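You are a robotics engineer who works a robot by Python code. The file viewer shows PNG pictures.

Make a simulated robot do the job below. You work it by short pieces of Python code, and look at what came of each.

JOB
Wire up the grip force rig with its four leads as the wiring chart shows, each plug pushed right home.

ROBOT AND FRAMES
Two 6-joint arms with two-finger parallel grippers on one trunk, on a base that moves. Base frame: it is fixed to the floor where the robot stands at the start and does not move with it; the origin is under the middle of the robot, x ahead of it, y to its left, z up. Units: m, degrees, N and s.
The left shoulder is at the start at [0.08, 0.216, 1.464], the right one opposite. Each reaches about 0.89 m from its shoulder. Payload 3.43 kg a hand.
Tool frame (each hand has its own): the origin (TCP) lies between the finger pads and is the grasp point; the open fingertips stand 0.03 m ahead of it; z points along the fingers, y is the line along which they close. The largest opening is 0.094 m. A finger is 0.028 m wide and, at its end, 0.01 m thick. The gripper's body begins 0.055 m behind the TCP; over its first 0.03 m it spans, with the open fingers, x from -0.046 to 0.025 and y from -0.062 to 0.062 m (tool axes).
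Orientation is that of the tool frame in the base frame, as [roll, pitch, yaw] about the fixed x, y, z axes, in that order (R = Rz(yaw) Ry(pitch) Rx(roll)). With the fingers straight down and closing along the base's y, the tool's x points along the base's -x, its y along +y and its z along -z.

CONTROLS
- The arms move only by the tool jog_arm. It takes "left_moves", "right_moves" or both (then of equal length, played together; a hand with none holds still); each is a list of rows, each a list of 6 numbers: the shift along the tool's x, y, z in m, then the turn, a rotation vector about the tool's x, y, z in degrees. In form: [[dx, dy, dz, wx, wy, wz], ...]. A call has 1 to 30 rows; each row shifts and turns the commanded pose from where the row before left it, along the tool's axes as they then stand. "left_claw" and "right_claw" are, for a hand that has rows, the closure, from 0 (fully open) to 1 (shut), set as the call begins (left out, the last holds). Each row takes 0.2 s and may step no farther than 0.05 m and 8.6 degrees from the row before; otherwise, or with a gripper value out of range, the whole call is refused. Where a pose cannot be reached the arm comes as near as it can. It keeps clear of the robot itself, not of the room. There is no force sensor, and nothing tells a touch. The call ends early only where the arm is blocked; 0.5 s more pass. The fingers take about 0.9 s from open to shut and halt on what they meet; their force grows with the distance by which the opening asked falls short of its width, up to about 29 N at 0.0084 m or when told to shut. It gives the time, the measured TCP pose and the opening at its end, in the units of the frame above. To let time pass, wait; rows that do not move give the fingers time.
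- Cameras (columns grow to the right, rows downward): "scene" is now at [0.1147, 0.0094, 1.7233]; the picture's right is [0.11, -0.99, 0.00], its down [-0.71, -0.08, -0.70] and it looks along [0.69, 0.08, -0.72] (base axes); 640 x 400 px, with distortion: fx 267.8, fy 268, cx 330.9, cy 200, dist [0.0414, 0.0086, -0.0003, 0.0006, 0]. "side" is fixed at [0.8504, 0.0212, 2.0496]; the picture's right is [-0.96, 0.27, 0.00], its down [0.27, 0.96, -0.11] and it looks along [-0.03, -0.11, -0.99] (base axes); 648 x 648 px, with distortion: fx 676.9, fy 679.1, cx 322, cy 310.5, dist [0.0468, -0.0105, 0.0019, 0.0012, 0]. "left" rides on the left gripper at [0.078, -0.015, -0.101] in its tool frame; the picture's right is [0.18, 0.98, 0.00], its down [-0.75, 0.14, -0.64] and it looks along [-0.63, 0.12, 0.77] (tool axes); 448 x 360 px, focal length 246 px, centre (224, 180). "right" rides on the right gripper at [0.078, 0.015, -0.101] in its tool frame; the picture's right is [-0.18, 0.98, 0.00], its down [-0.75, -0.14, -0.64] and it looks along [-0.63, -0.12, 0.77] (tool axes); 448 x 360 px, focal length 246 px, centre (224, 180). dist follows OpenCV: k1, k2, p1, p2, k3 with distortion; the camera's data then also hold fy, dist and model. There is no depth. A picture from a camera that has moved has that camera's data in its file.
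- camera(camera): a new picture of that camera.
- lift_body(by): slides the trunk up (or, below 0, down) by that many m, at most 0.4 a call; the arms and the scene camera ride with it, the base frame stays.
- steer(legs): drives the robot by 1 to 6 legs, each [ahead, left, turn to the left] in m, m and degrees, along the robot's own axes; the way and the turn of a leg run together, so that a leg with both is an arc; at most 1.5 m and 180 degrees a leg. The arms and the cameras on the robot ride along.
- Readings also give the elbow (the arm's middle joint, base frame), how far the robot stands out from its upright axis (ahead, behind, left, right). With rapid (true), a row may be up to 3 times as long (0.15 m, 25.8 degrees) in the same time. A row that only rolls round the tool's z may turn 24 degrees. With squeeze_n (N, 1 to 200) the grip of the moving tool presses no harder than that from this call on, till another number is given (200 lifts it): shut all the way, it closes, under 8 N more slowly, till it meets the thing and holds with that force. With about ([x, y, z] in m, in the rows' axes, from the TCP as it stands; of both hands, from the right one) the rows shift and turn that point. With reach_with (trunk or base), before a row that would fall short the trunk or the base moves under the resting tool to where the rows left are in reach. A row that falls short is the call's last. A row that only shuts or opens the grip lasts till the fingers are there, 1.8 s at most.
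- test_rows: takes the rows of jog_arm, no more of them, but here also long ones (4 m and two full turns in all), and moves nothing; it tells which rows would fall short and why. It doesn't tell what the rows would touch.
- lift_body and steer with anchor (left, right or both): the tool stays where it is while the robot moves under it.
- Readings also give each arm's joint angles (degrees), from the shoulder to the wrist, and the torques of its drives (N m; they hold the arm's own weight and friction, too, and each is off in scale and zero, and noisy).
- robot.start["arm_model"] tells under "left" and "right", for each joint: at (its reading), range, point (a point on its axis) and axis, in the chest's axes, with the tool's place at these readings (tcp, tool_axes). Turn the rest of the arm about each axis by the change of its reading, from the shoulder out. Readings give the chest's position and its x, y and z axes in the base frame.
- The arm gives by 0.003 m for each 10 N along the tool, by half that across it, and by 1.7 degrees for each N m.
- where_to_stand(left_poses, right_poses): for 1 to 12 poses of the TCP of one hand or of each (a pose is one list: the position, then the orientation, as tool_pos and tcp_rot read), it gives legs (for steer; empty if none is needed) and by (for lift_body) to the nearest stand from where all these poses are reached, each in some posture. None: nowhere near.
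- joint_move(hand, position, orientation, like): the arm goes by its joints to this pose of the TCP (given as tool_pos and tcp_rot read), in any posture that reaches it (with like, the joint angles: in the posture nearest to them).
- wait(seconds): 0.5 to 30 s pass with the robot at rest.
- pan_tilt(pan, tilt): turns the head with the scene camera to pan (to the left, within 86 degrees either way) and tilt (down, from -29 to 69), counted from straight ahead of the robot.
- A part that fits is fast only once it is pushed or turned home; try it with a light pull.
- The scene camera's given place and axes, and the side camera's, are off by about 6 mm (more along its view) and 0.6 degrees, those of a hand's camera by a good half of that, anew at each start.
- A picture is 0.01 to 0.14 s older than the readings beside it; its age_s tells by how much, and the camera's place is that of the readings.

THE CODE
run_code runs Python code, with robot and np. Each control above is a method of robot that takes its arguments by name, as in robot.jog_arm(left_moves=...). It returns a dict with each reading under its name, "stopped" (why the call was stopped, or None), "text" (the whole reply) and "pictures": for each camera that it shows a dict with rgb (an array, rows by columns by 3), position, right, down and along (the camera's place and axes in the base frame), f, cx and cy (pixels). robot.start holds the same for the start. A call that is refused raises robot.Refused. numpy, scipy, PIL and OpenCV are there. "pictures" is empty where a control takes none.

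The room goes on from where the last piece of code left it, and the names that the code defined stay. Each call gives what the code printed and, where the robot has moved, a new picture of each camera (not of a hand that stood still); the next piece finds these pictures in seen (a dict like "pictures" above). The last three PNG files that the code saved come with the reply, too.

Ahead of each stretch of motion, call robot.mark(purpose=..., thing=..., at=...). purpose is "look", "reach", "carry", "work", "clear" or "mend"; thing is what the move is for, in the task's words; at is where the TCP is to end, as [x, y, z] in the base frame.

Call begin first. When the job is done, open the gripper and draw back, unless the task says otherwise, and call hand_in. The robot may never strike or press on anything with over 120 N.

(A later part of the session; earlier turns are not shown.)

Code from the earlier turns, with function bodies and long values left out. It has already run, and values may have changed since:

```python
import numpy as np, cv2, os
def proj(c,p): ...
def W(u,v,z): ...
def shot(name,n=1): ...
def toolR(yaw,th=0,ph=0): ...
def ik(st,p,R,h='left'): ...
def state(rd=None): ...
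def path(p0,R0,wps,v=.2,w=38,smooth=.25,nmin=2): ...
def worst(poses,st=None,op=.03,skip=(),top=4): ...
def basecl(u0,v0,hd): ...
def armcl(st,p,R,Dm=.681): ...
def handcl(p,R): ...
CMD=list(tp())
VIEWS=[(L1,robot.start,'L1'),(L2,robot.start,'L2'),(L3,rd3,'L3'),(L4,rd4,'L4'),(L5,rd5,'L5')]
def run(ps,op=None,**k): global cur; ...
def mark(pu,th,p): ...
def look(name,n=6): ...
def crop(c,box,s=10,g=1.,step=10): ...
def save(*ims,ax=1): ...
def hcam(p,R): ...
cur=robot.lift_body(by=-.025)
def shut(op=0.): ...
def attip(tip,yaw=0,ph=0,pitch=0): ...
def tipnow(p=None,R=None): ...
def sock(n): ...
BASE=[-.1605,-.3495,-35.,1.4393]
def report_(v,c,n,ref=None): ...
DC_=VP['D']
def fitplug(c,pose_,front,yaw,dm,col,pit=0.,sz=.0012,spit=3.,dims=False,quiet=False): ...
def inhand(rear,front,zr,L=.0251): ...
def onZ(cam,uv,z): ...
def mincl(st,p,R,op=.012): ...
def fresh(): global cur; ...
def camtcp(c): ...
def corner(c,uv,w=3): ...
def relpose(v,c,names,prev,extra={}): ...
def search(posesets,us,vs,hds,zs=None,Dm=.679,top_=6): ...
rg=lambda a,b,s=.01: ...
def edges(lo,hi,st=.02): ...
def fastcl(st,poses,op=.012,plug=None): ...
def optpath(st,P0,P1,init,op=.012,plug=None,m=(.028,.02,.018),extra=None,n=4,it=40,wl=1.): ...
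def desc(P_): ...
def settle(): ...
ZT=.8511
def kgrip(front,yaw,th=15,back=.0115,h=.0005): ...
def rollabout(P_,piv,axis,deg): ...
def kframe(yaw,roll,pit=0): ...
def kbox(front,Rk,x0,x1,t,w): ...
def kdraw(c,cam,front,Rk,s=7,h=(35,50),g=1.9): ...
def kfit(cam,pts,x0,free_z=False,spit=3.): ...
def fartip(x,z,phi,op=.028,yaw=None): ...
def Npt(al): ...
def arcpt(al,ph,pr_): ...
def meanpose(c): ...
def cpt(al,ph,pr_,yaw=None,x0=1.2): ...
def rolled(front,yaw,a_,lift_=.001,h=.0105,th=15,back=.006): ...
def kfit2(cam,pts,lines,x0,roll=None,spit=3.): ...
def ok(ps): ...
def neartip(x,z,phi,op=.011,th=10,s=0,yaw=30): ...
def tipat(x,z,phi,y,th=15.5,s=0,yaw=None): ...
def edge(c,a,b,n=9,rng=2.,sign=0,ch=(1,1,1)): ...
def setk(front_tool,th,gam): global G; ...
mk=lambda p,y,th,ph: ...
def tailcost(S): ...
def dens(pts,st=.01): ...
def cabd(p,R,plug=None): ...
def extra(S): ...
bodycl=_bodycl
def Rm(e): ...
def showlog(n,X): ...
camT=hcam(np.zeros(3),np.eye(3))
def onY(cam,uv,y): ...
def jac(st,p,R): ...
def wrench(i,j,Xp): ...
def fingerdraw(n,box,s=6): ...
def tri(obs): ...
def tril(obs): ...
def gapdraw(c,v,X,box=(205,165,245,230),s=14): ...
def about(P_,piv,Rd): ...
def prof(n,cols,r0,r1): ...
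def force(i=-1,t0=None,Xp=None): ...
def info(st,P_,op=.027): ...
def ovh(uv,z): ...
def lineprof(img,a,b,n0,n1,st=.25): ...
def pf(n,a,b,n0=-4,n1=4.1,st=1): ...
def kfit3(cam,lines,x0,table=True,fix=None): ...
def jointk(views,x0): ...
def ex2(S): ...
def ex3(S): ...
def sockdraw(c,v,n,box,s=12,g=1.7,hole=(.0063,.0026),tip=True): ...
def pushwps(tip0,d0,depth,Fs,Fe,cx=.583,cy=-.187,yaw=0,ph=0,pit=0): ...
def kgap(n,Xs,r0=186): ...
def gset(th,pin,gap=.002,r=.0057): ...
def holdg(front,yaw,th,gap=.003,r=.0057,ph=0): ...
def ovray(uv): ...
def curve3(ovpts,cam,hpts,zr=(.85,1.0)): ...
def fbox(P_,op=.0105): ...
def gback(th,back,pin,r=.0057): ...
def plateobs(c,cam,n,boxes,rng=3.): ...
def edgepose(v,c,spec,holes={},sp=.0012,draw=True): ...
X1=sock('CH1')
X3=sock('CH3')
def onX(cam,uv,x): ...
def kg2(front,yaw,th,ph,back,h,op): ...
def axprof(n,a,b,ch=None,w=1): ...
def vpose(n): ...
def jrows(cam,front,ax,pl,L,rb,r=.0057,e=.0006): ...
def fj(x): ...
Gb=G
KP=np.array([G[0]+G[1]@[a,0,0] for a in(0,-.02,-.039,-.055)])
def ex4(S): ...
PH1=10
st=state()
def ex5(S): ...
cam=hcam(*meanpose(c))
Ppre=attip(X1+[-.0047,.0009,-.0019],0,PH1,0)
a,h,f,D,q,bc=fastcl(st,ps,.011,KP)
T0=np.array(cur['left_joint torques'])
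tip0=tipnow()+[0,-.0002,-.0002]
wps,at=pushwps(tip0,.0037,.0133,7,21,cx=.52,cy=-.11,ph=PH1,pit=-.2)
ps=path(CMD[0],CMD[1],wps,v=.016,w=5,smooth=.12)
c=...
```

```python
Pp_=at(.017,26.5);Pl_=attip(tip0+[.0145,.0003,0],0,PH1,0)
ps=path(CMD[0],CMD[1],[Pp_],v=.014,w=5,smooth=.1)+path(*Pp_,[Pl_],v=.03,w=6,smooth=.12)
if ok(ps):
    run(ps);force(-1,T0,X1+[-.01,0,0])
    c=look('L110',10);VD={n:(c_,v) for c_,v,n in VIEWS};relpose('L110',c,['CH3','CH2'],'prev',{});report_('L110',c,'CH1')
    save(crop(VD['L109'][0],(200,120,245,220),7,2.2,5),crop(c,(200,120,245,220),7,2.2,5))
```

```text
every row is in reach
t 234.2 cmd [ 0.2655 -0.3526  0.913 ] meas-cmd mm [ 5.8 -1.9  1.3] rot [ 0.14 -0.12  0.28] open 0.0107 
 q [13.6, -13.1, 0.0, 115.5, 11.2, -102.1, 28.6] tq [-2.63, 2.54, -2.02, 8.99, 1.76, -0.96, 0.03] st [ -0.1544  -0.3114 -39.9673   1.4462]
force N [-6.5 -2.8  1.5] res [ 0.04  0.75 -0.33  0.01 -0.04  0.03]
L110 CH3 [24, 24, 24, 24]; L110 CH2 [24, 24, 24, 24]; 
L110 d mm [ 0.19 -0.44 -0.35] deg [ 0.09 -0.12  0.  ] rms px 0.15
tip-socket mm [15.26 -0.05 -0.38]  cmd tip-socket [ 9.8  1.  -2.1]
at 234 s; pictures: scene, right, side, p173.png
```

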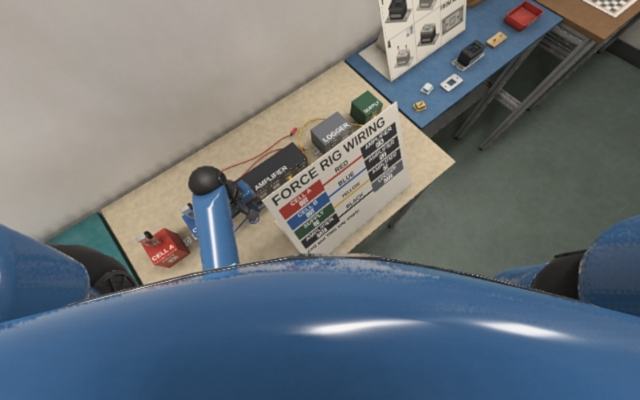

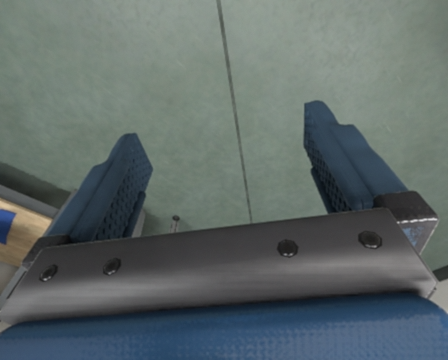

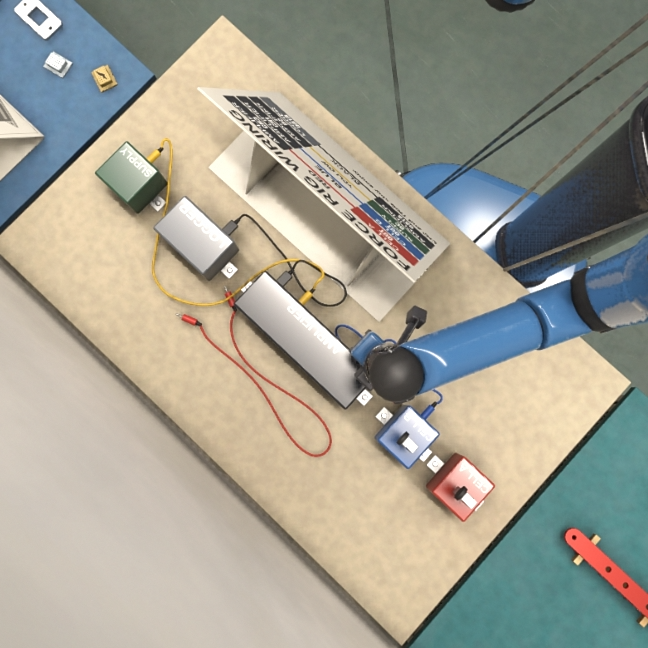

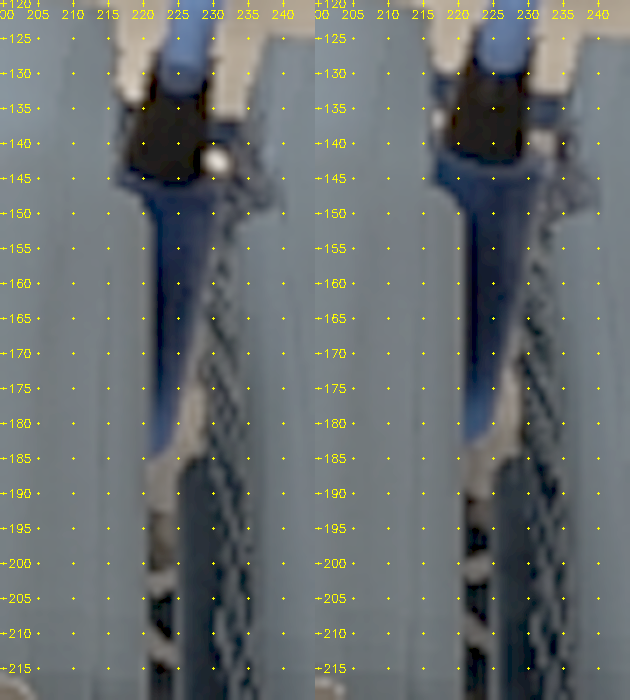

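```python
mark('clear','blue plug in AMP CH1',CMD[0])
shut(.026)
c=look('L111',10);d=shot('side',12);D23=d;st=state();print(st)
save(crop(c,(195,120,250,220),8,1.7,5),crop(d,(165,270,345,470),5,1.3,20))
XA=sock('A');f1=ovh((182,316.4),ZT+.0057);r1r=ovh((195,322.3),ZT+.0057);yw1=np.degrees(np.arctan2(*(f1-r1r)[1::-1]));print(f1,yw1)
for th_ in(-12,-6,0,6):
    print('pick',th_,info(st,kgrip(f1,yw1,th_,.005,.0005+max(0,-.028*np.sin(np.radians(th_))))))
    gback(th_,.006,.0137)
    for ph_ in(-20,-10,0,10,20): print('   ',th_,ph_,info(st,attip(XA+[-.004,0,0],0,ph_,0),.011))
G=Gb
```

```text
t 235.4 cmd [ 0.2655 -0.3526  0.913 ] meas-cmd mm [ 0.3 -2.1  1.4] rot [ 0.44  0.47 -0.15] open 0.0255 
 q [13.2, -13.1, 0.0, 115.4, 11.3, -102.6, 28.6] tq [-0.78, 4.76, -2.14, 9.89, 0.53, -0.14, 0.1] st [ -0.1579  -0.3121 -39.9673   1.4453]
(np.float64(-0.1579044348310933), np.float64(-0.31211767702758825), np.float64(-39.96731810641144), np.float64(1.4453))
[ 0.4479 -0.6481  0.8568] -71.23953112845906
pick -12 D 0.654 q [ -5.  35.  47.   6. -71. -27.] body 0.248 self True [(0.0102, 'upper', 'chart'), (0.0198, 'body', 'box')]
    -12 -20 D 0.384 q [ 47. -31. 125. -18. -79.  -8.] body 0.013 self False [(0.0232, 'finger', 'box'), (0.0379, 'body', 'box')]
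    -12 -10 D 0.378 q [ 59. -30. 126.  -5. -82. -20.] body -0.000 self False [(0.0232, 'finger', 'box'), (0.0385, 'block', 'bar')]
    -12 0 D 0.383 q [ 70. -27. 125.   6. -88. -30.] body 0.003 self False [(0.0232, 'finger', 'box'), (0.0385, 'block', 'bar')]
    -12 10 D 0.397 q [ 79. -23. 122.  15. -95. -36.] body 0.020 self False [(0.0232, 'finger', 'box'), (0.0385, 'block', 'bar')]
    -12 20 D 0.420 q [  86.  -19.  117.   23. -103.  -40.] body 0.043 self False [(0.0232, 'finger', 'box'), (0.0388, 'block', 'bar')]
pick -6 D 0.670 q [ -6.  41.  35.   3. -71. -26.] body 0.272 self True [(0.028, 'body', 'box'), (0.0318, 'cam', 'box')]
    -6 -20 D 0.390 q [ 45. -27. 123. -19. -88.  -7.] body 0.032 self False [(0.0232, 'finger', 'box'), (0.0286, 'block', 'bar')]
    -6 -10 D 0.385 q [ 57. -26. 124.  -8. -90. -18.] body 0.023 self False [(0.0232, 'finger', 'box'), (0.0286, 'block', 'bar')]
    -6 0 D 0.389 q [ 67. -23. 123.   3. -95. -27.] body 0.026 self False [(0.0232, 'finger', 'box'), (0.0286, 'block', 'bar')]
    -6 10 D 0.404 q [  76.  -20.  120.   12. -101.  -33.] body 0.041 self False [(0.0232, 'finger', 'box'), (0.0286, 'block', 'bar')]
    -6 20 D 0.426 q [  83.  -16.  116.   20. -108.  -37.] body 0.062 self False [(0.0232, 'finger', 'box'), (0.0289, 'block', 'bar')]
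pick 0 D 0.690 q [ -7.  53.  12.   0. -65. -24.] body 0.311 self True [(0.0272, 'body', 'box'), (0.0419, 'cam', 'box')]
    0 -20 D 0.400 q [ 44. -23. 121. -20. -96.  -7.] body 0.051 self False [(0.019, 'block', 'bar'), (0.0232, 'finger', 'box')]
    0 -10 D 0.395 q [ 55. -22. 122. -10. -98. -16.] body 0.044 self False [(0.019, 'block', 'bar'), (0.0232, 'finger', 'box')]
    0 0 D 0.400 q [  64.  -19.  121.    0. -102.  -24.] body 0.049 self False [(0.019, 'block', 'bar'), (0.0232, 'finger', 'box')]
    0 10 D 0.414 q [  72.  -16.  118.    9. -107.  -30.] body 0.062 self False [(0.019, 'block', 'bar'), (0.0232, 'finger', 'box')]
    0 20 D 0.436 q [  79.  -13.  114.   17. -113.  -34.] body 0.082 self False [(0.0193, 'block', 'bar'), (0.0232, 'finger', 'box')]
pick 6 D 0.709 q [ -8.  54.  12.  -2. -72. -22.] body 0.311 self True [(0.0277, 'body', 'box'), (0.0423, 'finger', 'box')]
    6 -20 D 0.414 q [  44.  -19.  118.  -21. -104.   -7.] body 0.069 self False [(0.007, 'block', 'bar'), (0.0177, 'finger', 'box')]
    6 -10 D 0.409 q [  53.  -18.  119.  -11. -105.  -15.] body 0.065 self False [(0.0061, 'block', 'bar'), (0.0172, 'wrist', 'bar')]
    6 0 D 0.413 q [  62.  -16.  119.   -2. -108.  -23.] body 0.070 self False [(0.0064, 'block', 'bar'), (0.018, 'wrist', 'bar')]
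    6 10 D 0.427 q [  70.  -13.  116.    6. -113.  -28.] body 0.083 self True [(0.0063, 'block', 'bar'), (0.0184, 'finger', 'box')]
    6 20 D 0.448 q [  76.  -10.  111.   14. -117.  -33.] body 0.102 self False [(0.0099, 'block', 'bar'), (0.0177, 'finger', 'box')]
at 235 s; pictures: scene, left, side, p174.png
```

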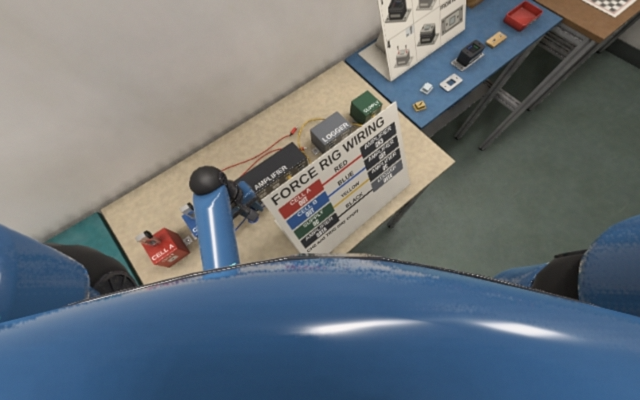

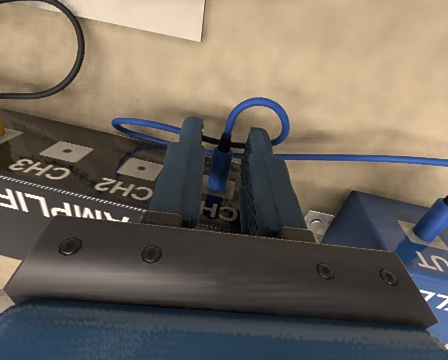

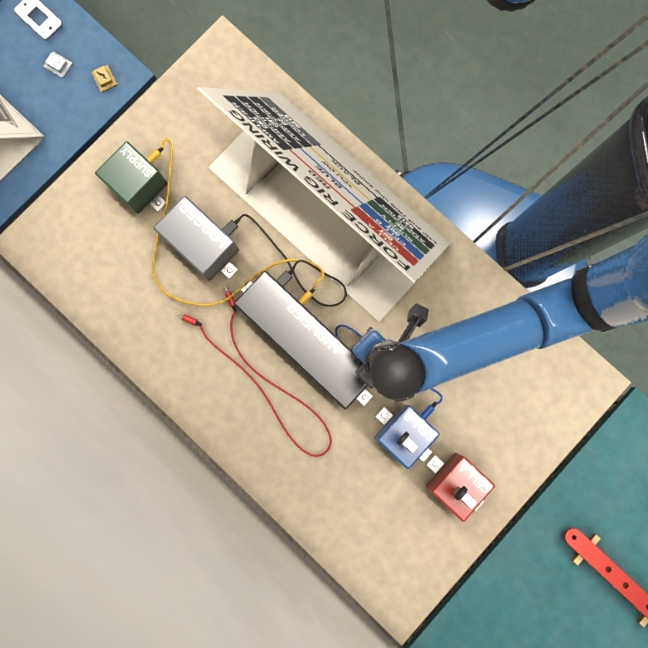

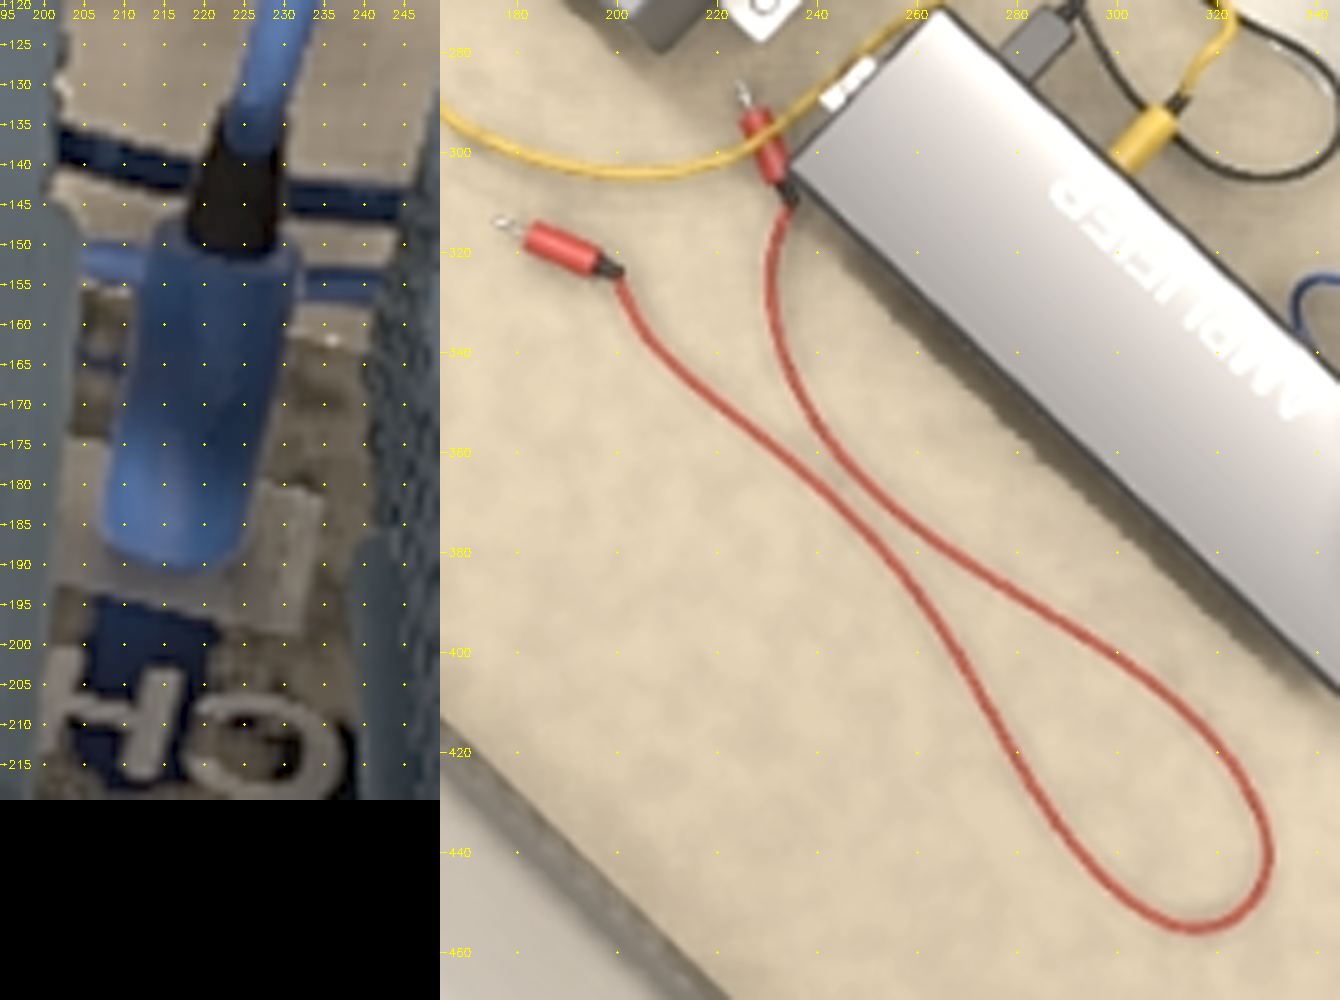

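```python
def kgn(front,yaw,th,back,h=.0005):
    "as kgrip, but the lowest fingertip corner is h above the table for either lean"
    P_=kgrip(front,yaw,th,back,h);low=min((P_[0]+P_[1]@[x_,0,.03])[2] for x_ in(-.014,.014));return P_[0]+[0,0,ZT+h-low],P_[1]
P_r1=kgn(f1,yw1,-6,.005)
gback(-6,.005,.0137);PAs={ph_:[attip(XA+[-.005,0,0],0,ph_,0),attip(XA+[.02,0,0],0,ph_,0)] for ph_ in(5,12,20)}
gback(10,.012,.0137);P3=[attip(X3+[-.005,0,0],0,14,0)];print(handcl(*P3[0]));G=Gb
P_c=mk((.408,-.562,.8815),-125,0,0);P_r2=kgn(np.array([.425,-.56,.857]),-125,10,.012)
res=[]
for hd in(-45,-40,-35,-30):
  for u0 in rg(-.21,-.15):
    for v0 in rg(-.39,-.31):
      b=basecl(u0,v0,hd)
      if b[0]<.028 or b[2]<.006: continue
      for z in(1.445,1.465):
        s_=(u0,v0,hd,z);ks=[ik(s_,*P_) for P_ in(P_r1,P_c,P_r2)]
        if max(k['D'] for k in ks)>.679: continue
        okA=[ph_ for ph_,Ps in PAs.items() if all(bodycl(s_,ik(s_,*P_))>.09 and ik(s_,*P_)['q'][4]>-112 for P_ in Ps)]
        if not okA: continue
        m=[round(float(armcl(s_,*P_)),3) for P_ in(P_r1,P_c,P_r2,P3[0])];res.append((min(m),s_,okA,m))
res.sort(key=lambda x:-x[0])
for r_ in res[:8]: print(r_)
print([r_ for r_ in res if r_[1][3]==1.445][:3])
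```

```text
(0.0113, 'cam', 'gusset')
(-0.007, (-0.16, -0.36, -30, 1.445), [20], [0.044, -0.007, -0.003, 0.017])
(-0.008, (-0.18, -0.33, -40, 1.445), [20], [0.039, -0.008, -0.007, 0.017])
(-0.009, (-0.18, -0.34, -40, 1.465), [20], [0.053, -0.009, 0.003, 0.013])
(-0.009, (-0.17, -0.35, -35, 1.445), [20], [0.036, -0.009, -0.008, 0.016])
(-0.009, (-0.16, -0.36, -35, 1.465), [20], [0.042, -0.009, 0.001, 0.014])
(-0.01, (-0.18, -0.33, -45, 1.465), [20], [0.038, -0.01, -0.002, 0.012])
(-0.01, (-0.18, -0.35, -35, 1.445), [20], [0.045, -0.01, -0.004, 0.015])
(-0.011, (-0.2, -0.32, -45, 1.445), [20], [0.039, -0.011, -0.007, 0.014])
[(-0.007, (-0.16, -0.36, -30, 1.445), [20], [0.044, -0.007, -0.003, 0.017]), (-0.008, (-0.18, -0.33, -40, 1.445), [20], [0.039, -0.008, -0.007, 0.017]), (-0.009, (-0.17, -0.35, -35, 1.445), [20], [0.036, -0.009, -0.008, 0.016])]
at 235 s; pictures: none, as the robot has not moved
```

```python
st=state();vs=rg(-.58,-.42,.02);print('v   ',vs)
for yw in(-135,-110):
    for u_ in(.40,.42,.44,.46):
        print(yw,u_,[('%3.0f'%(armcl(st,*kgn(np.array([u_,v_,.857]),yw,10,.012))*1e3) if armcl(st,*kgn(np.array([u_,v_,.857]),yw,10,.012))>-1 else ' xx') for v_ in vs])
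RC=np.array([ovh(uv,ZT+.002) for uv in[(234,309),(231.6,317),(231,327),(232.5,337),(236,346),(242,357),(251,368),(262,378),(280,389)]]);print(RC.round(4))
R1C=np.array([ovh(uv,ZT+.002) for uv in[(201,325),(208,340),(222,352),(237,364),(252,378),(265,396)]]);print(R1C.round(4))
def pinch(pt,yaw,th,ph=0,h=0.):
    "rear fingertip corner on the point"
    R=toolR(yaw,th,ph);return np.array([pt[0],pt[1],ZT+h])-R@[.014,0,.03],R
for th_ in(-5,-10,-15,-20):
    for ph_ in(0,5): print(th_,ph_,info(st,pinch(RC[3]+[.002,.002,0],-135,th_,ph_),.014))
```

```text
v    [-0.58, -0.56, -0.54, -0.52, -0.5, -0.48, -0.46, -0.44, -0.42]
-135 0.4 [' -8', ' -3', '  5', ' 14', ' 22', ' 30', ' 38', ' 47', ' 55']
-135 0.42 ['  0', ' -1', '  6', ' 17', ' 26', ' 34', ' 43', ' 51', ' 59']
-135 0.44 [' 17', '  7', '  7', ' 13', ' 24', ' 35', ' 46', ' 54', ' 63']
-135 0.46 [' 44', ' 25', ' 17', ' 17', ' 22', ' 30', ' 40', ' 51', ' 61']
-110 0.4 [' -6', ' -3', '  4', ' 13', ' 22', ' 30', ' 38', ' 46', ' 55']
-110 0.42 ['  6', '  0', '  4', ' 14', ' 25', ' 34', ' 42', ' 50', ' 59']
-110 0.44 [' 27', ' 13', '  9', ' 12', ' 21', ' 31', ' 43', ' 54', ' 62']
-110 0.46 [' 59', ' 34', ' 22', ' 19', ' 22', ' 29', ' 38', ' 48', ' 58']
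[[ 0.3755 -0.5906  0.8531]
 [ 0.3887 -0.5838  0.8531]
 [ 0.4023 -0.5722  0.8531]
 [ 0.4133 -0.5579  0.8531]
 [ 0.4205 -0.5423  0.8531]
 [ 0.4272 -0.5211  0.8531]
 [ 0.4303 -0.4961  0.8531]
 [ 0.4297 -0.4698  0.8531]
 [ 0.4219 -0.4334  0.8531]]
[[ 0.4361 -0.6136  0.8531]
 [ 0.4467 -0.5859  0.8531]
 [ 0.445  -0.553   0.8531]
 [ 0.4421 -0.519   0.8531]
 [ 0.4417 -0.4827  0.8531]
 [ 0.4487 -0.4443  0.8531]]
-5 0 D 0.630 q [ -3.  28.  59.   5. -87. -92.] body 0.224 self True [(0.0053, 'upper', 'chart'), (0.0071, 'finger', 'box')]
-5 5 D 0.647 q [ -3.  33.  50.   5. -88. -92.] body 0.244 self True [(0.0092, 'finger', 'box'), (0.0095, 'upper', 'chart')]
-10 0 D 0.631 q [ -1.  28.  58.  10. -87. -95.] body 0.230 self True [(0.0091, 'finger', 'box'), (0.0113, 'body', 'box')]
-10 5 D 0.649 q [ -1.  33.  50.  10. -88. -94.] body 0.250 self True [(0.0113, 'finger', 'box'), (0.0166, 'body', 'box')]
-15 0 D 0.635 q [  1.  29.  56.  15. -87. -97.] body 0.236 self True [(0.0113, 'finger', 'box'), (0.0137, 'body', 'box')]
-15 5 D 0.652 q [  1.  34.  48.  14. -88. -97.] body 0.257 self True [(0.0127, 'finger', 'box'), (0.0193, 'body', 'box')]
-20 0 D 0.640 q [   4.   30.   54.   20.  -87. -100.] body 0.244 self True [(0.0127, 'finger', 'box'), (0.0161, 'body', 'box')]
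-20 5 D 0.656 q [  3.  35.  45.  19. -88. -99.] body 0.265 self True [(0.0134, 'finger', 'box'), (0.0223, 'body', 'box')]
at 235 s; pictures: none, as the robot has not moved
```

```python
import inspect
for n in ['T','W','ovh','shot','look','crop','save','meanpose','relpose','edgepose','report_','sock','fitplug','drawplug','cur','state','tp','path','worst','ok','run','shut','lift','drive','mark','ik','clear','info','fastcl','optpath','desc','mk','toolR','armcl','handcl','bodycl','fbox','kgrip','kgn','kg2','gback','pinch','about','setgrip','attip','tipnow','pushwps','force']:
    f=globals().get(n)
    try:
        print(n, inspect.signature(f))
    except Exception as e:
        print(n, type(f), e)
print(CMD, BASE)
state()
```

```text
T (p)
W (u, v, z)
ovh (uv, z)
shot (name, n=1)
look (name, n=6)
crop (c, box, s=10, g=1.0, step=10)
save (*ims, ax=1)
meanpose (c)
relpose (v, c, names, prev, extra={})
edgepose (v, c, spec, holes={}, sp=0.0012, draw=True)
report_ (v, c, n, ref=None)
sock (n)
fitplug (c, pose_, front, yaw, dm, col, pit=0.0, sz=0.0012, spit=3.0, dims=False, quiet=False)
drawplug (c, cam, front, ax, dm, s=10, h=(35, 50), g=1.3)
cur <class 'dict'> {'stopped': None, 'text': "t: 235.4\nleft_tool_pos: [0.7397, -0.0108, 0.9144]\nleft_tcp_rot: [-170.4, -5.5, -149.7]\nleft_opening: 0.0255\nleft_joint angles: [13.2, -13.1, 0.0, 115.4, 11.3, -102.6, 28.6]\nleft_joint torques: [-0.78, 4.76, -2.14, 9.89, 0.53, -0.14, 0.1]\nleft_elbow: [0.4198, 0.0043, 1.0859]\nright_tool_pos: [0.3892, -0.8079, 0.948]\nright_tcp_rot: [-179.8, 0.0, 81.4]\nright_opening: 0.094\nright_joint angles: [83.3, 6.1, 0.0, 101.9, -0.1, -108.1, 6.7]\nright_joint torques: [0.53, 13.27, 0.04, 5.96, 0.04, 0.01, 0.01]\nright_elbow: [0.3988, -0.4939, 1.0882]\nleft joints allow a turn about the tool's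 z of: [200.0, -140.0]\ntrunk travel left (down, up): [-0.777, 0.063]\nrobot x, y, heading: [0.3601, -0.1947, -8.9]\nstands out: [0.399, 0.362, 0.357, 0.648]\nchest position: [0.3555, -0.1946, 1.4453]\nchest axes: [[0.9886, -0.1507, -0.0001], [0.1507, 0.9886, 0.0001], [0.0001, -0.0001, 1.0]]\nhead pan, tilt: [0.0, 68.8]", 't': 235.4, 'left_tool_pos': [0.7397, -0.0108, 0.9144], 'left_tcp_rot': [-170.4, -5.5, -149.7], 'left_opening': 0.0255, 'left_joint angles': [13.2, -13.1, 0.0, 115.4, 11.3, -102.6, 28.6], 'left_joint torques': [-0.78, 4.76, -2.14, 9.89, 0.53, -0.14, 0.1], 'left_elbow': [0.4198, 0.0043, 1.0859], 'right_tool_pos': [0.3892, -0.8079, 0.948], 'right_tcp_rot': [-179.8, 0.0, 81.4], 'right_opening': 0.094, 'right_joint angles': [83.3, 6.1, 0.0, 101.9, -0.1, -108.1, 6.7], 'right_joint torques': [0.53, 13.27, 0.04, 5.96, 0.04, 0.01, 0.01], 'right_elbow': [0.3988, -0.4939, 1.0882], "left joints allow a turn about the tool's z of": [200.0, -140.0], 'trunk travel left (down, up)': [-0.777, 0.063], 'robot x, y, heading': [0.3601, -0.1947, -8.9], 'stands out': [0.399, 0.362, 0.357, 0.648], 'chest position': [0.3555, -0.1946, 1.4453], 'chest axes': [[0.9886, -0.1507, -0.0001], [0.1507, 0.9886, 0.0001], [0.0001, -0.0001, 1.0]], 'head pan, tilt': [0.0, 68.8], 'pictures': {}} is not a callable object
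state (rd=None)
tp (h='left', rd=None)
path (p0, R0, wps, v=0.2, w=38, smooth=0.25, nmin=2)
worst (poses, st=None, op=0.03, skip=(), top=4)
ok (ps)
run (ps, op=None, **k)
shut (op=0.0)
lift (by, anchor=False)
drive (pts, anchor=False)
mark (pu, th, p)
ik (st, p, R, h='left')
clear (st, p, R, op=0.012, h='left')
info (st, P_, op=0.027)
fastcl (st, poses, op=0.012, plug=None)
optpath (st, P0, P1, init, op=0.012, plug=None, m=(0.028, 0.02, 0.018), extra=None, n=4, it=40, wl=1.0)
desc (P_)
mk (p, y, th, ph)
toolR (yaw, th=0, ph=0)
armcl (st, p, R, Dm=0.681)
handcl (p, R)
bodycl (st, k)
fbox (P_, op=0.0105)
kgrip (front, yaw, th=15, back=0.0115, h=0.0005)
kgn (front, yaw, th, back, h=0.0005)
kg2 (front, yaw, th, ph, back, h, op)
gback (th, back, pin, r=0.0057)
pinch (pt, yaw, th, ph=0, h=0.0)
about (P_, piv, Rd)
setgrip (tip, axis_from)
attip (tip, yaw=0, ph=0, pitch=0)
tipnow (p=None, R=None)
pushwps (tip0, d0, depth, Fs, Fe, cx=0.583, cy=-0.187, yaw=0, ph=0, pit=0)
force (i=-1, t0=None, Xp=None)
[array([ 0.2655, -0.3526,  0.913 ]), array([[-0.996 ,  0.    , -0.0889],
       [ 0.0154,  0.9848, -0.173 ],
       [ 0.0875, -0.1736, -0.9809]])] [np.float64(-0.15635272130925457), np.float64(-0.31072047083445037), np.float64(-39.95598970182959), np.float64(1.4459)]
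at 235 s; pictures: none, as the robot has not moved
```

```python
print(info(BASE,CMD,.0255))
print(desc(CMD))
```

```text
D 0.427 q [  13.  -14.  116.   11. -102.   29.] body 0.114 self True [(0.0103, 'finger', 'box'), (0.0334, 'cam', 'chart')]
([0.266, -0.353, 0.913], 'yaw -0 th 5 ph 10')
at 235 s; pictures: none, as the robot has not moved
```

```python
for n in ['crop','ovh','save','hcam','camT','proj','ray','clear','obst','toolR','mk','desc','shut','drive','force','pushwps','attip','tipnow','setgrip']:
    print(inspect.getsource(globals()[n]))
D24=shot('side',8)
S24=shot('scene',6)
save(crop(D24,(200,150,520,420),s=4,g=1.2,step=20))
```

```text
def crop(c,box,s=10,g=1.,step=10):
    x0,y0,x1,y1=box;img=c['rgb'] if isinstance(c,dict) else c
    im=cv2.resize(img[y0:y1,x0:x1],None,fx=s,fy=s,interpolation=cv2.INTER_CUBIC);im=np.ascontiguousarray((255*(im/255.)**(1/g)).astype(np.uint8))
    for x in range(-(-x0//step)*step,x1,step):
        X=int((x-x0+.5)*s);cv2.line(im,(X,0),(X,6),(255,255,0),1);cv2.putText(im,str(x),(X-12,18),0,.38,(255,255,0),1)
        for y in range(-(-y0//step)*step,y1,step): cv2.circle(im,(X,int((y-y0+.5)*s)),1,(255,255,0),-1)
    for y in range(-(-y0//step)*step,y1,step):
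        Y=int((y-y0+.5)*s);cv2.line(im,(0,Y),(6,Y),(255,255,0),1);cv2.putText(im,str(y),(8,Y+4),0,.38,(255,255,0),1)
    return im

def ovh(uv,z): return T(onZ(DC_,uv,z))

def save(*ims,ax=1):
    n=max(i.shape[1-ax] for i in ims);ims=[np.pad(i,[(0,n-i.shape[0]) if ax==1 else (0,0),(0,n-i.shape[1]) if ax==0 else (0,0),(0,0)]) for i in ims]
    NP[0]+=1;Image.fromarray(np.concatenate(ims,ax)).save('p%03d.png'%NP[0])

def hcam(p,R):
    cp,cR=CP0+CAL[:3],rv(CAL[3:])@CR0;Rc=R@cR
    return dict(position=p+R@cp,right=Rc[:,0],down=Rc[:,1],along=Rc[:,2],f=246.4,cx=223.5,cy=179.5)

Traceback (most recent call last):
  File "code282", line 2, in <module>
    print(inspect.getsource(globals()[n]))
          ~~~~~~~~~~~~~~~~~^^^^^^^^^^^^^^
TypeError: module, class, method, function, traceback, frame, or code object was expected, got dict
at 235 s; pictures: none, as the robot has not moved
```

```python
D24=shot('side',8)
S24=shot('scene',6)
print(camT.keys())
for p in [(0.45,-0.65,ZT),(0.2,-0.05,ZT),(0.5,-0.05,ZT),(0.2,-0.7,ZT)]:
    print(p,proj(DC_,W(*p)))
```

```text
dict_keys(['position', 'right', 'down', 'along', 'f', 'cx', 'cy'])
(0.45, -0.65, 0.8511) [181.0333 316.8153]
(0.2, -0.05, 0.8511) [528.0112 447.5901]
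(0.5, -0.05, 0.8511) [412.326  579.8971]
(0.2, -0.7, 0.8511) [257.7715 198.2394]
at 235 s; pictures: none, as the robot has not moved
```

```python
save(crop(D24,(150,230,440,540),s=5,g=1.3,step=20))
save(crop(D24,(170,280,300,410),s=10,g=1.4,step=10))
print([proj(DC_,W(p[0],p[1],ZT+.002)).round(1) for p in RC])
```

```text
[array([234. , 308.9]), array([231.6, 316.9]), array([231. , 326.9]), array([232.5, 336.9]), array([236. , 345.9]), array([242. , 356.9]), array([251. , 367.9]), array([262. , 377.9]), array([280. , 388.9])]
at 235 s; pictures: p175.png, p176.png
```

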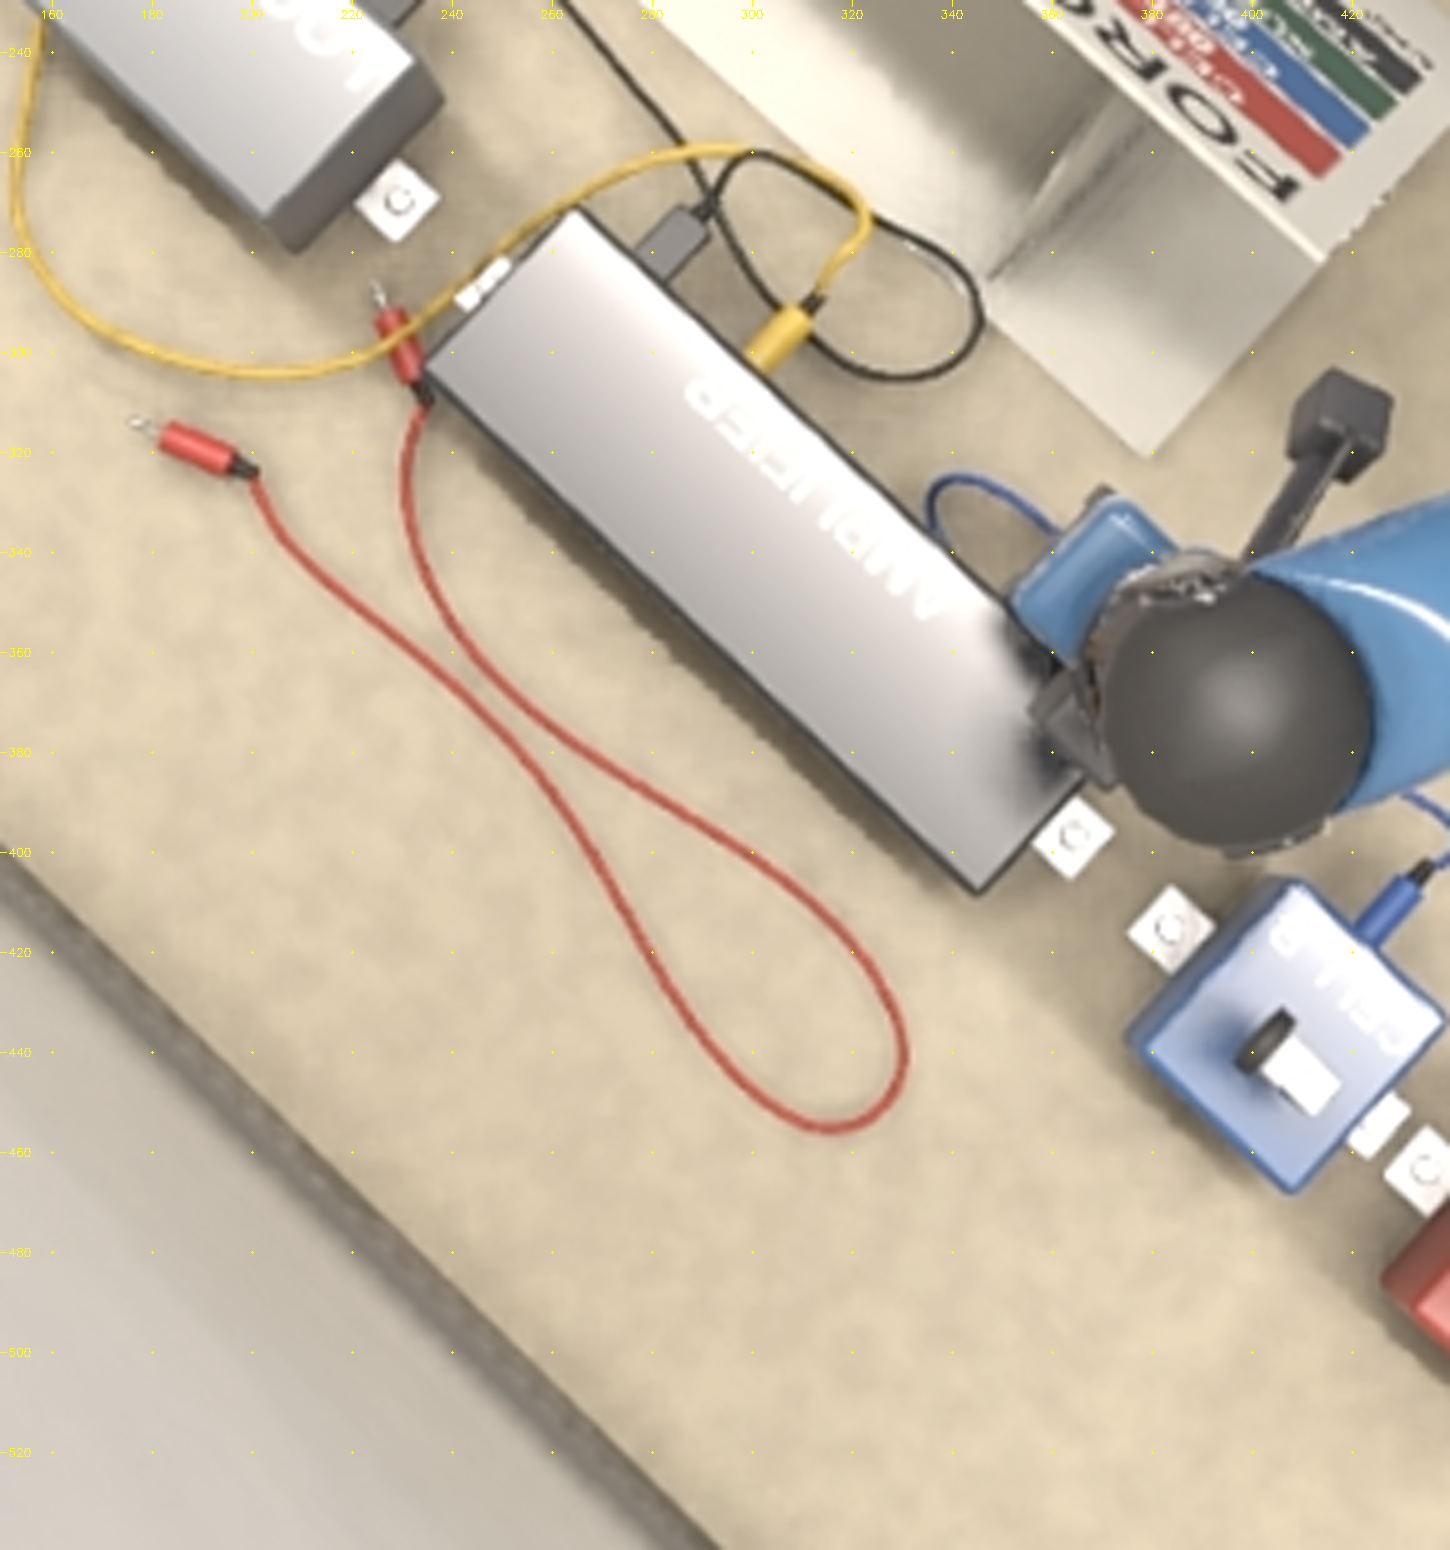

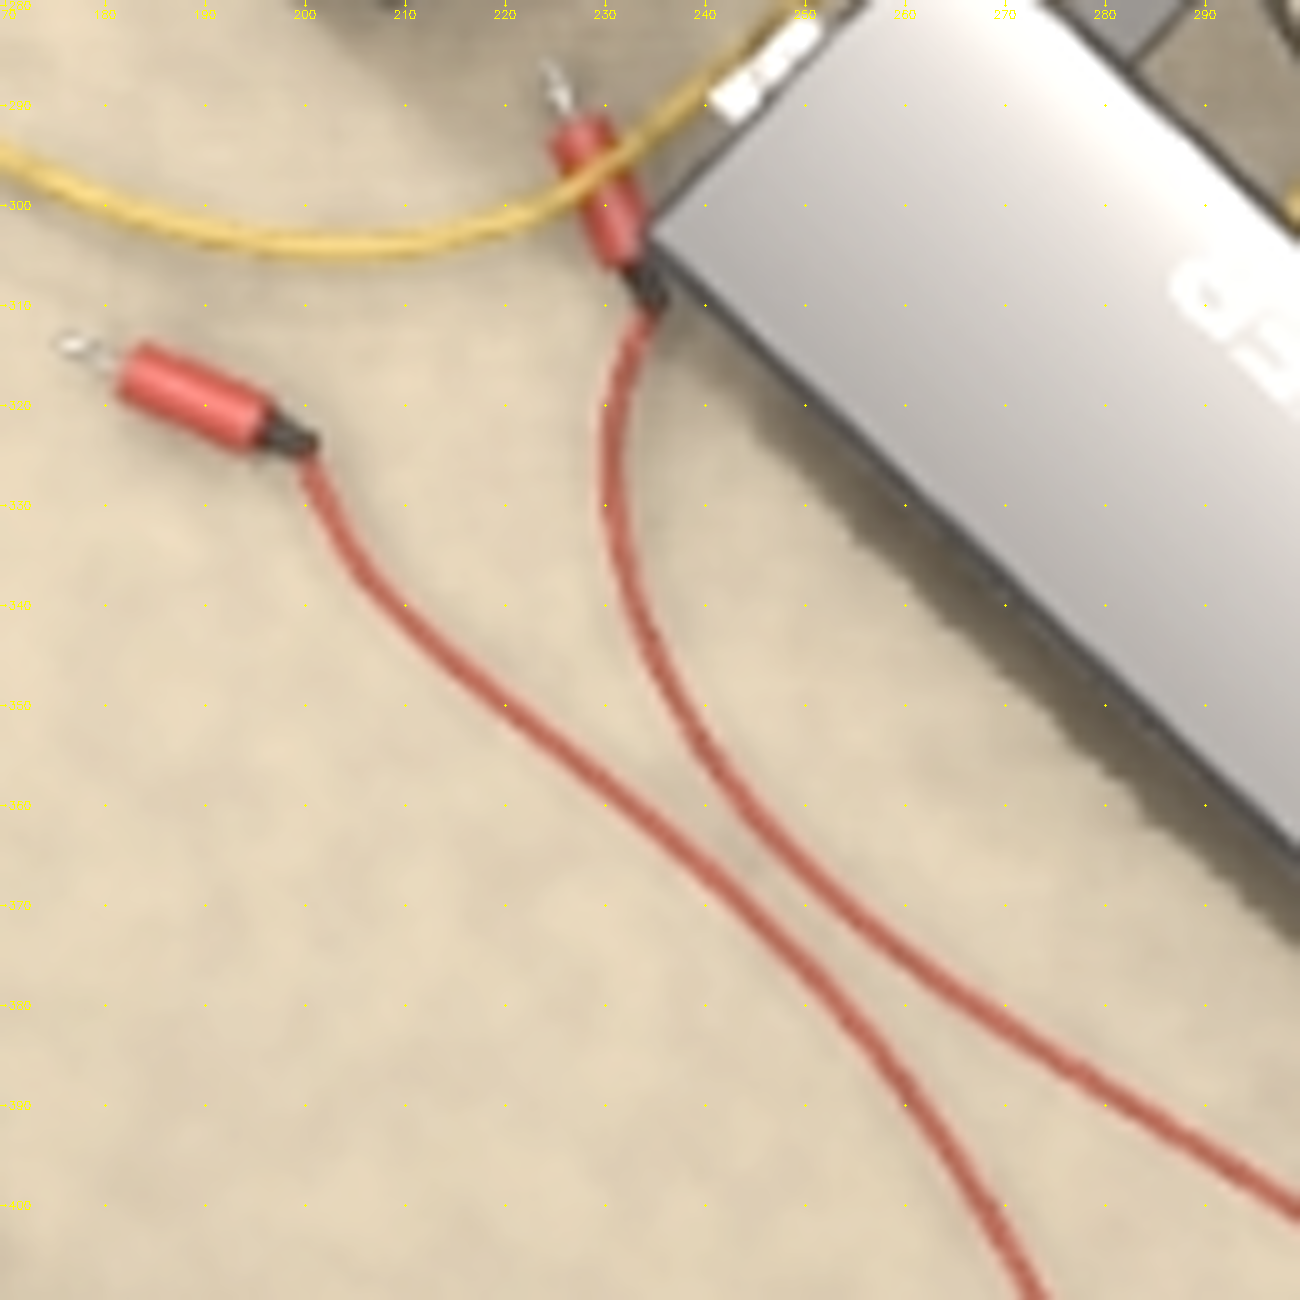

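```python
st=tuple(BASE)
print(RC)
for i,yw in ((2,-138),(3,-128),(3,-135),(4,-112)):
    for th in(-20,-15,-10):
        for ph in (0,5):
            P=pinch(RC[i],yw,th,ph,0);print(i,yw,th,ph,info(st,P,.014))
```

```text
[[ 0.3755 -0.5906  0.8531]
 [ 0.3887 -0.5838  0.8531]
 [ 0.4023 -0.5722  0.8531]
 [ 0.4133 -0.5579  0.8531]
 [ 0.4205 -0.5423  0.8531]
 [ 0.4272 -0.5211  0.8531]
 [ 0.4303 -0.4961  0.8531]
 [ 0.4297 -0.4698  0.8531]
 [ 0.4219 -0.4334  0.8531]]
2 -138 -20 0 D 0.643 q [   1.   30.   53.   20.  -87. -101.] body 0.242 self True [(-0.0005, 'finger', 'box'), (0.0114, 'body', 'box')]
2 -138 -20 5 D 0.659 q [   1.   35.   44.   19.  -87. -100.] body 0.264 self True [(0.0001, 'finger', 'box'), (0.0171, 'body', 'box')]
2 -138 -15 0 D 0.637 q [ -1.  29.  55.  15. -87. -98.] body 0.234 self True [(-0.0013, 'finger', 'box'), (0.0098, 'body', 'box')]
2 -138 -15 5 D 0.654 q [ -1.  34.  46.  14. -88. -97.] body 0.255 self True [(-0.0006, 'finger', 'box'), (0.0153, 'body', 'box')]
2 -138 -10 0 D 0.634 q [ -3.  29.  57.  10. -86. -95.] body 0.227 self True [(-0.0036, 'finger', 'box'), (0.006, 'upper', 'chart')]
2 -138 -10 5 D 0.651 q [ -4.  34.  48.  10. -88. -95.] body 0.248 self True [(-0.0015, 'finger', 'box'), (0.0132, 'upper', 'chart')]
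3 -128 -20 0 D 0.633 q [  3.  28.  57.  20. -86. -93.] body 0.234 self True [(0.0109, 'finger', 'box'), (0.013, 'body', 'box')]
3 -128 -20 5 D 0.650 q [  3.  32.  49.  20. -87. -92.] body 0.255 self True [(0.0124, 'finger', 'box'), (0.0198, 'body', 'box')]
3 -128 -15 0 D 0.630 q [  1.  27.  58.  15. -86. -90.] body 0.229 self True [(0.0089, 'finger', 'box'), (0.0113, 'body', 'box')]
3 -128 -15 5 D 0.647 q [  1.  32.  50.  15. -87. -90.] body 0.250 self True [(0.0115, 'finger', 'box'), (0.0174, 'body', 'box')]
3 -128 -10 0 D 0.629 q [ -1.  27.  59.  10. -86. -87.] body 0.225 self True [(0.007, 'finger', 'box'), (0.0099, 'body', 'box')]
3 -128 -10 5 D 0.646 q [ -1.  32.  51.  10. -88. -87.] body 0.246 self True [(0.0095, 'finger', 'box'), (0.0154, 'body', 'box')]
3 -135 -20 0 D 0.640 q [   3.   30.   54.   20.  -87. -100.] body 0.242 self True [(0.0107, 'finger', 'box'), (0.0151, 'body', 'box')]
3 -135 -20 5 D 0.656 q [  3.  34.  45.  19. -88. -99.] body 0.263 self True [(0.0114, 'finger', 'box'), (0.0214, 'body', 'box')]
3 -135 -15 0 D 0.635 q [  1.  29.  56.  15. -87. -97.] body 0.235 self True [(0.0093, 'finger', 'box'), (0.0128, 'body', 'box')]
3 -135 -15 5 D 0.652 q [  1.  34.  48.  14. -88. -96.] body 0.255 self True [(0.0107, 'finger', 'box'), (0.0185, 'body', 'box')]
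3 -135 -10 0 D 0.632 q [ -1.  28.  58.  10. -87. -94.] body 0.228 self True [(0.0071, 'finger', 'box'), (0.011, 'body', 'box')]
3 -135 -10 5 D 0.649 q [ -2.  33.  50.  10. -88. -94.] body 0.249 self True [(0.0093, 'finger', 'box'), (0.0161, 'body', 'box')]
4 -112 -20 0 D 0.615 q [  5.  23.  64.  20. -83. -78.] body 0.217 self True [(0.0118, 'body', 'box'), (0.0182, 'finger', 'box')]
4 -112 -20 5 D 0.631 q [  5.  27.  58.  21. -86. -78.] body 0.236 self True [(0.0197, 'body', 'box'), (0.0214, 'finger', 'box')]
4 -112 -15 0 D 0.616 q [  3.  24.  64.  15. -84. -76.] body 0.217 self True [(0.0108, 'body', 'box'), (0.017, 'finger', 'box')]
4 -112 -15 5 D 0.633 q [  3.  28.  57.  16. -86. -76.] body 0.236 self True [(0.0183, 'body', 'box'), (0.02, 'finger', 'box')]
4 -112 -10 0 D 0.619 q [  0.  25.  63.  10. -85. -73.] body 0.217 self True [(0.0098, 'body', 'box'), (0.0159, 'finger', 'box')]
4 -112 -10 5 D 0.635 q [  1.  29.  56.  11. -87. -73.] body 0.237 self True [(0.0165, 'body', 'box'), (0.0187, 'finger', 'box')]
at 235 s; pictures: none, as the robot has not moved
```

```python
Pp=pinch(RC[3],-130,-15,5,0);print(desc(Pp),info(st,Pp,.014))
Pa=(Pp[0]-Pp[1][:,2]*.03,Pp[1]);print(desc(Pa),info(st,Pa,.016))
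P0=(CMD[0].copy(),CMD[1].copy())
for dz,du in((.03,0),(.03,-.003),(.04,0),(.05,0)):
    Pr=(P0[0]-P0[1][:,2]*dz+[du,0,0],P0[1]);print(desc(Pr),info(st,Pr,.0255))
Pr=(P0[0]+[-.001,.004,.03],P0[1])
init=[mk((.28,-.36,.985),-15,3,12),mk((.35,-.42,.995),-55,-3,10),mk((.415,-.50,.96),-100,-10,7)]
W1=optpath(st,Pr,Pa,init,op=.022)
for w in W1:print(desc(w))
ps=path(*CMD,[Pr]+W1+[Pa],v=.2,w=38)
worst(ps,op=.022)
```

```text
([0.412, -0.564, 0.884], 'yaw -130 th -15 ph 5') D 0.648 q [  1.  33.  50.  15. -88. -92.] body 0.251 self True [(0.0114, 'finger', 'box'), (0.0178, 'body', 'box')]
([0.419, -0.56, 0.912], 'yaw -130 th -15 ph 5') D 0.635 q [  2.  32.  56.  15. -93. -91.] body 0.250 self True [(0.0176, 'finger', 'box'), (0.0241, 'upper', 'chart')]
([0.268, -0.347, 0.942], 'yaw -0 th 5 ph 10') D 0.405 q [  15.  -13.  120.   12. -107.   28.] body 0.114 self True [(0.0101, 'finger', 'box'), (0.0311, 'cam', 'chart')]
([0.265, -0.347, 0.942], 'yaw -0 th 5 ph 10') D 0.403 q [  14.  -13.  121.   12. -107.   29.] body 0.114 self True [(0.013, 'finger', 'box'), (0.0301, 'cam', 'chart')]
([0.269, -0.346, 0.952], 'yaw -0 th 5 ph 10') D 0.398 q [  15.  -13.  122.   12. -109.   28.] body 0.114 self True [(0.0102, 'finger', 'box'), (0.0311, 'cam', 'chart')]
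([0.27, -0.344, 0.962], 'yaw -0 th 5 ph 10') D 0.390 q [  15.  -12.  123.   12. -111.   28.] body 0.115 self True [(0.01, 'finger', 'box'), (0.0311, 'cam', 'chart')]
cost 0.3218 arm 0.024 hand 0.020 finger 0.015 D 0.635 q6 -109 body 0.114
([0.252, -0.402, 0.977], 'yaw -28 th -2 ph 15')
([0.336, -0.453, 0.988], 'yaw -61 th -12 ph 14')
([0.423, -0.503, 0.968], 'yaw -95 th -16 ph 10')
n 20 Dmax 0.635 qmin [   2.  -13.   56.   12. -109.  -91.] qmax [ 14.  32. 124.  20. -94.  28.]
   [('finger', 'box', 0.0114, 0), ('cam', 'chart', 0.0226, 4), ('upper', 'chart', 0.0228, 19), ('finger', 'table', 0.027, 19)]
at 235 s; pictures: none, as the robot has not moved
```

```python
Pr=(P0[0]+[-.001,.006,.036],P0[1])
ps=path(*CMD,[Pr]+W1+[Pa],v=.2,w=38)
for p in ps[:6]:print(desc(p))
worst(ps,op=.0255)
if ok(ps):
    mark('reach','red lead (cable behind the plug that is wedged at the amplifier)',Pa[0])
    run(ps)
    L112=look('L112');D25=shot('side',6)
    save(crop(L112,(0,0,448,360),s=3,g=1.2,step=20))
    save(crop(D25,(250,230,520,500),s=5,g=1.3,step=20))
```

```text
([0.265, -0.351, 0.922], 'yaw -0 th 5 ph 10')
([0.264, -0.352, 0.944], 'yaw -2 th 5 ph 11')
([0.261, -0.363, 0.957], 'yaw -8 th 3 ph 12')
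([0.257, -0.378, 0.965], 'yaw -16 th 1 ph 13')
([0.255, -0.392, 0.972], 'yaw -23 th -1 ph 14')
([0.262, -0.406, 0.977], 'yaw -31 th -3 ph 15')
n 20 Dmax 0.635 qmin [   2.  -13.   56.   12. -109.  -91.] qmax [ 14.  32. 124.  20. -94.  28.]
   [('finger', 'box', 0.0113, 0), ('cam', 'chart', 0.0226, 4), ('upper', 'chart', 0.0228, 19), ('finger', 'table', 0.0268, 19)]
every row is in reach
t 239.8 cmd [ 0.4187 -0.5598  0.9124] meas-cmd mm [-0.7 -0.6 -0.5] rot [ 0.38  0.09 -0.12] open 0.0255 
 q [1.7, 32.1, 0.0, 55.8, 14.7, -93.6, -90.9] tq [0.3, 14.12, -2.75, 9.75, 0.62, -0.04, 0.19] st [ -0.1579  -0.3121 -39.9673   1.4453]
at 240 s; pictures: scene, left, side, p177.png, p178.png
```

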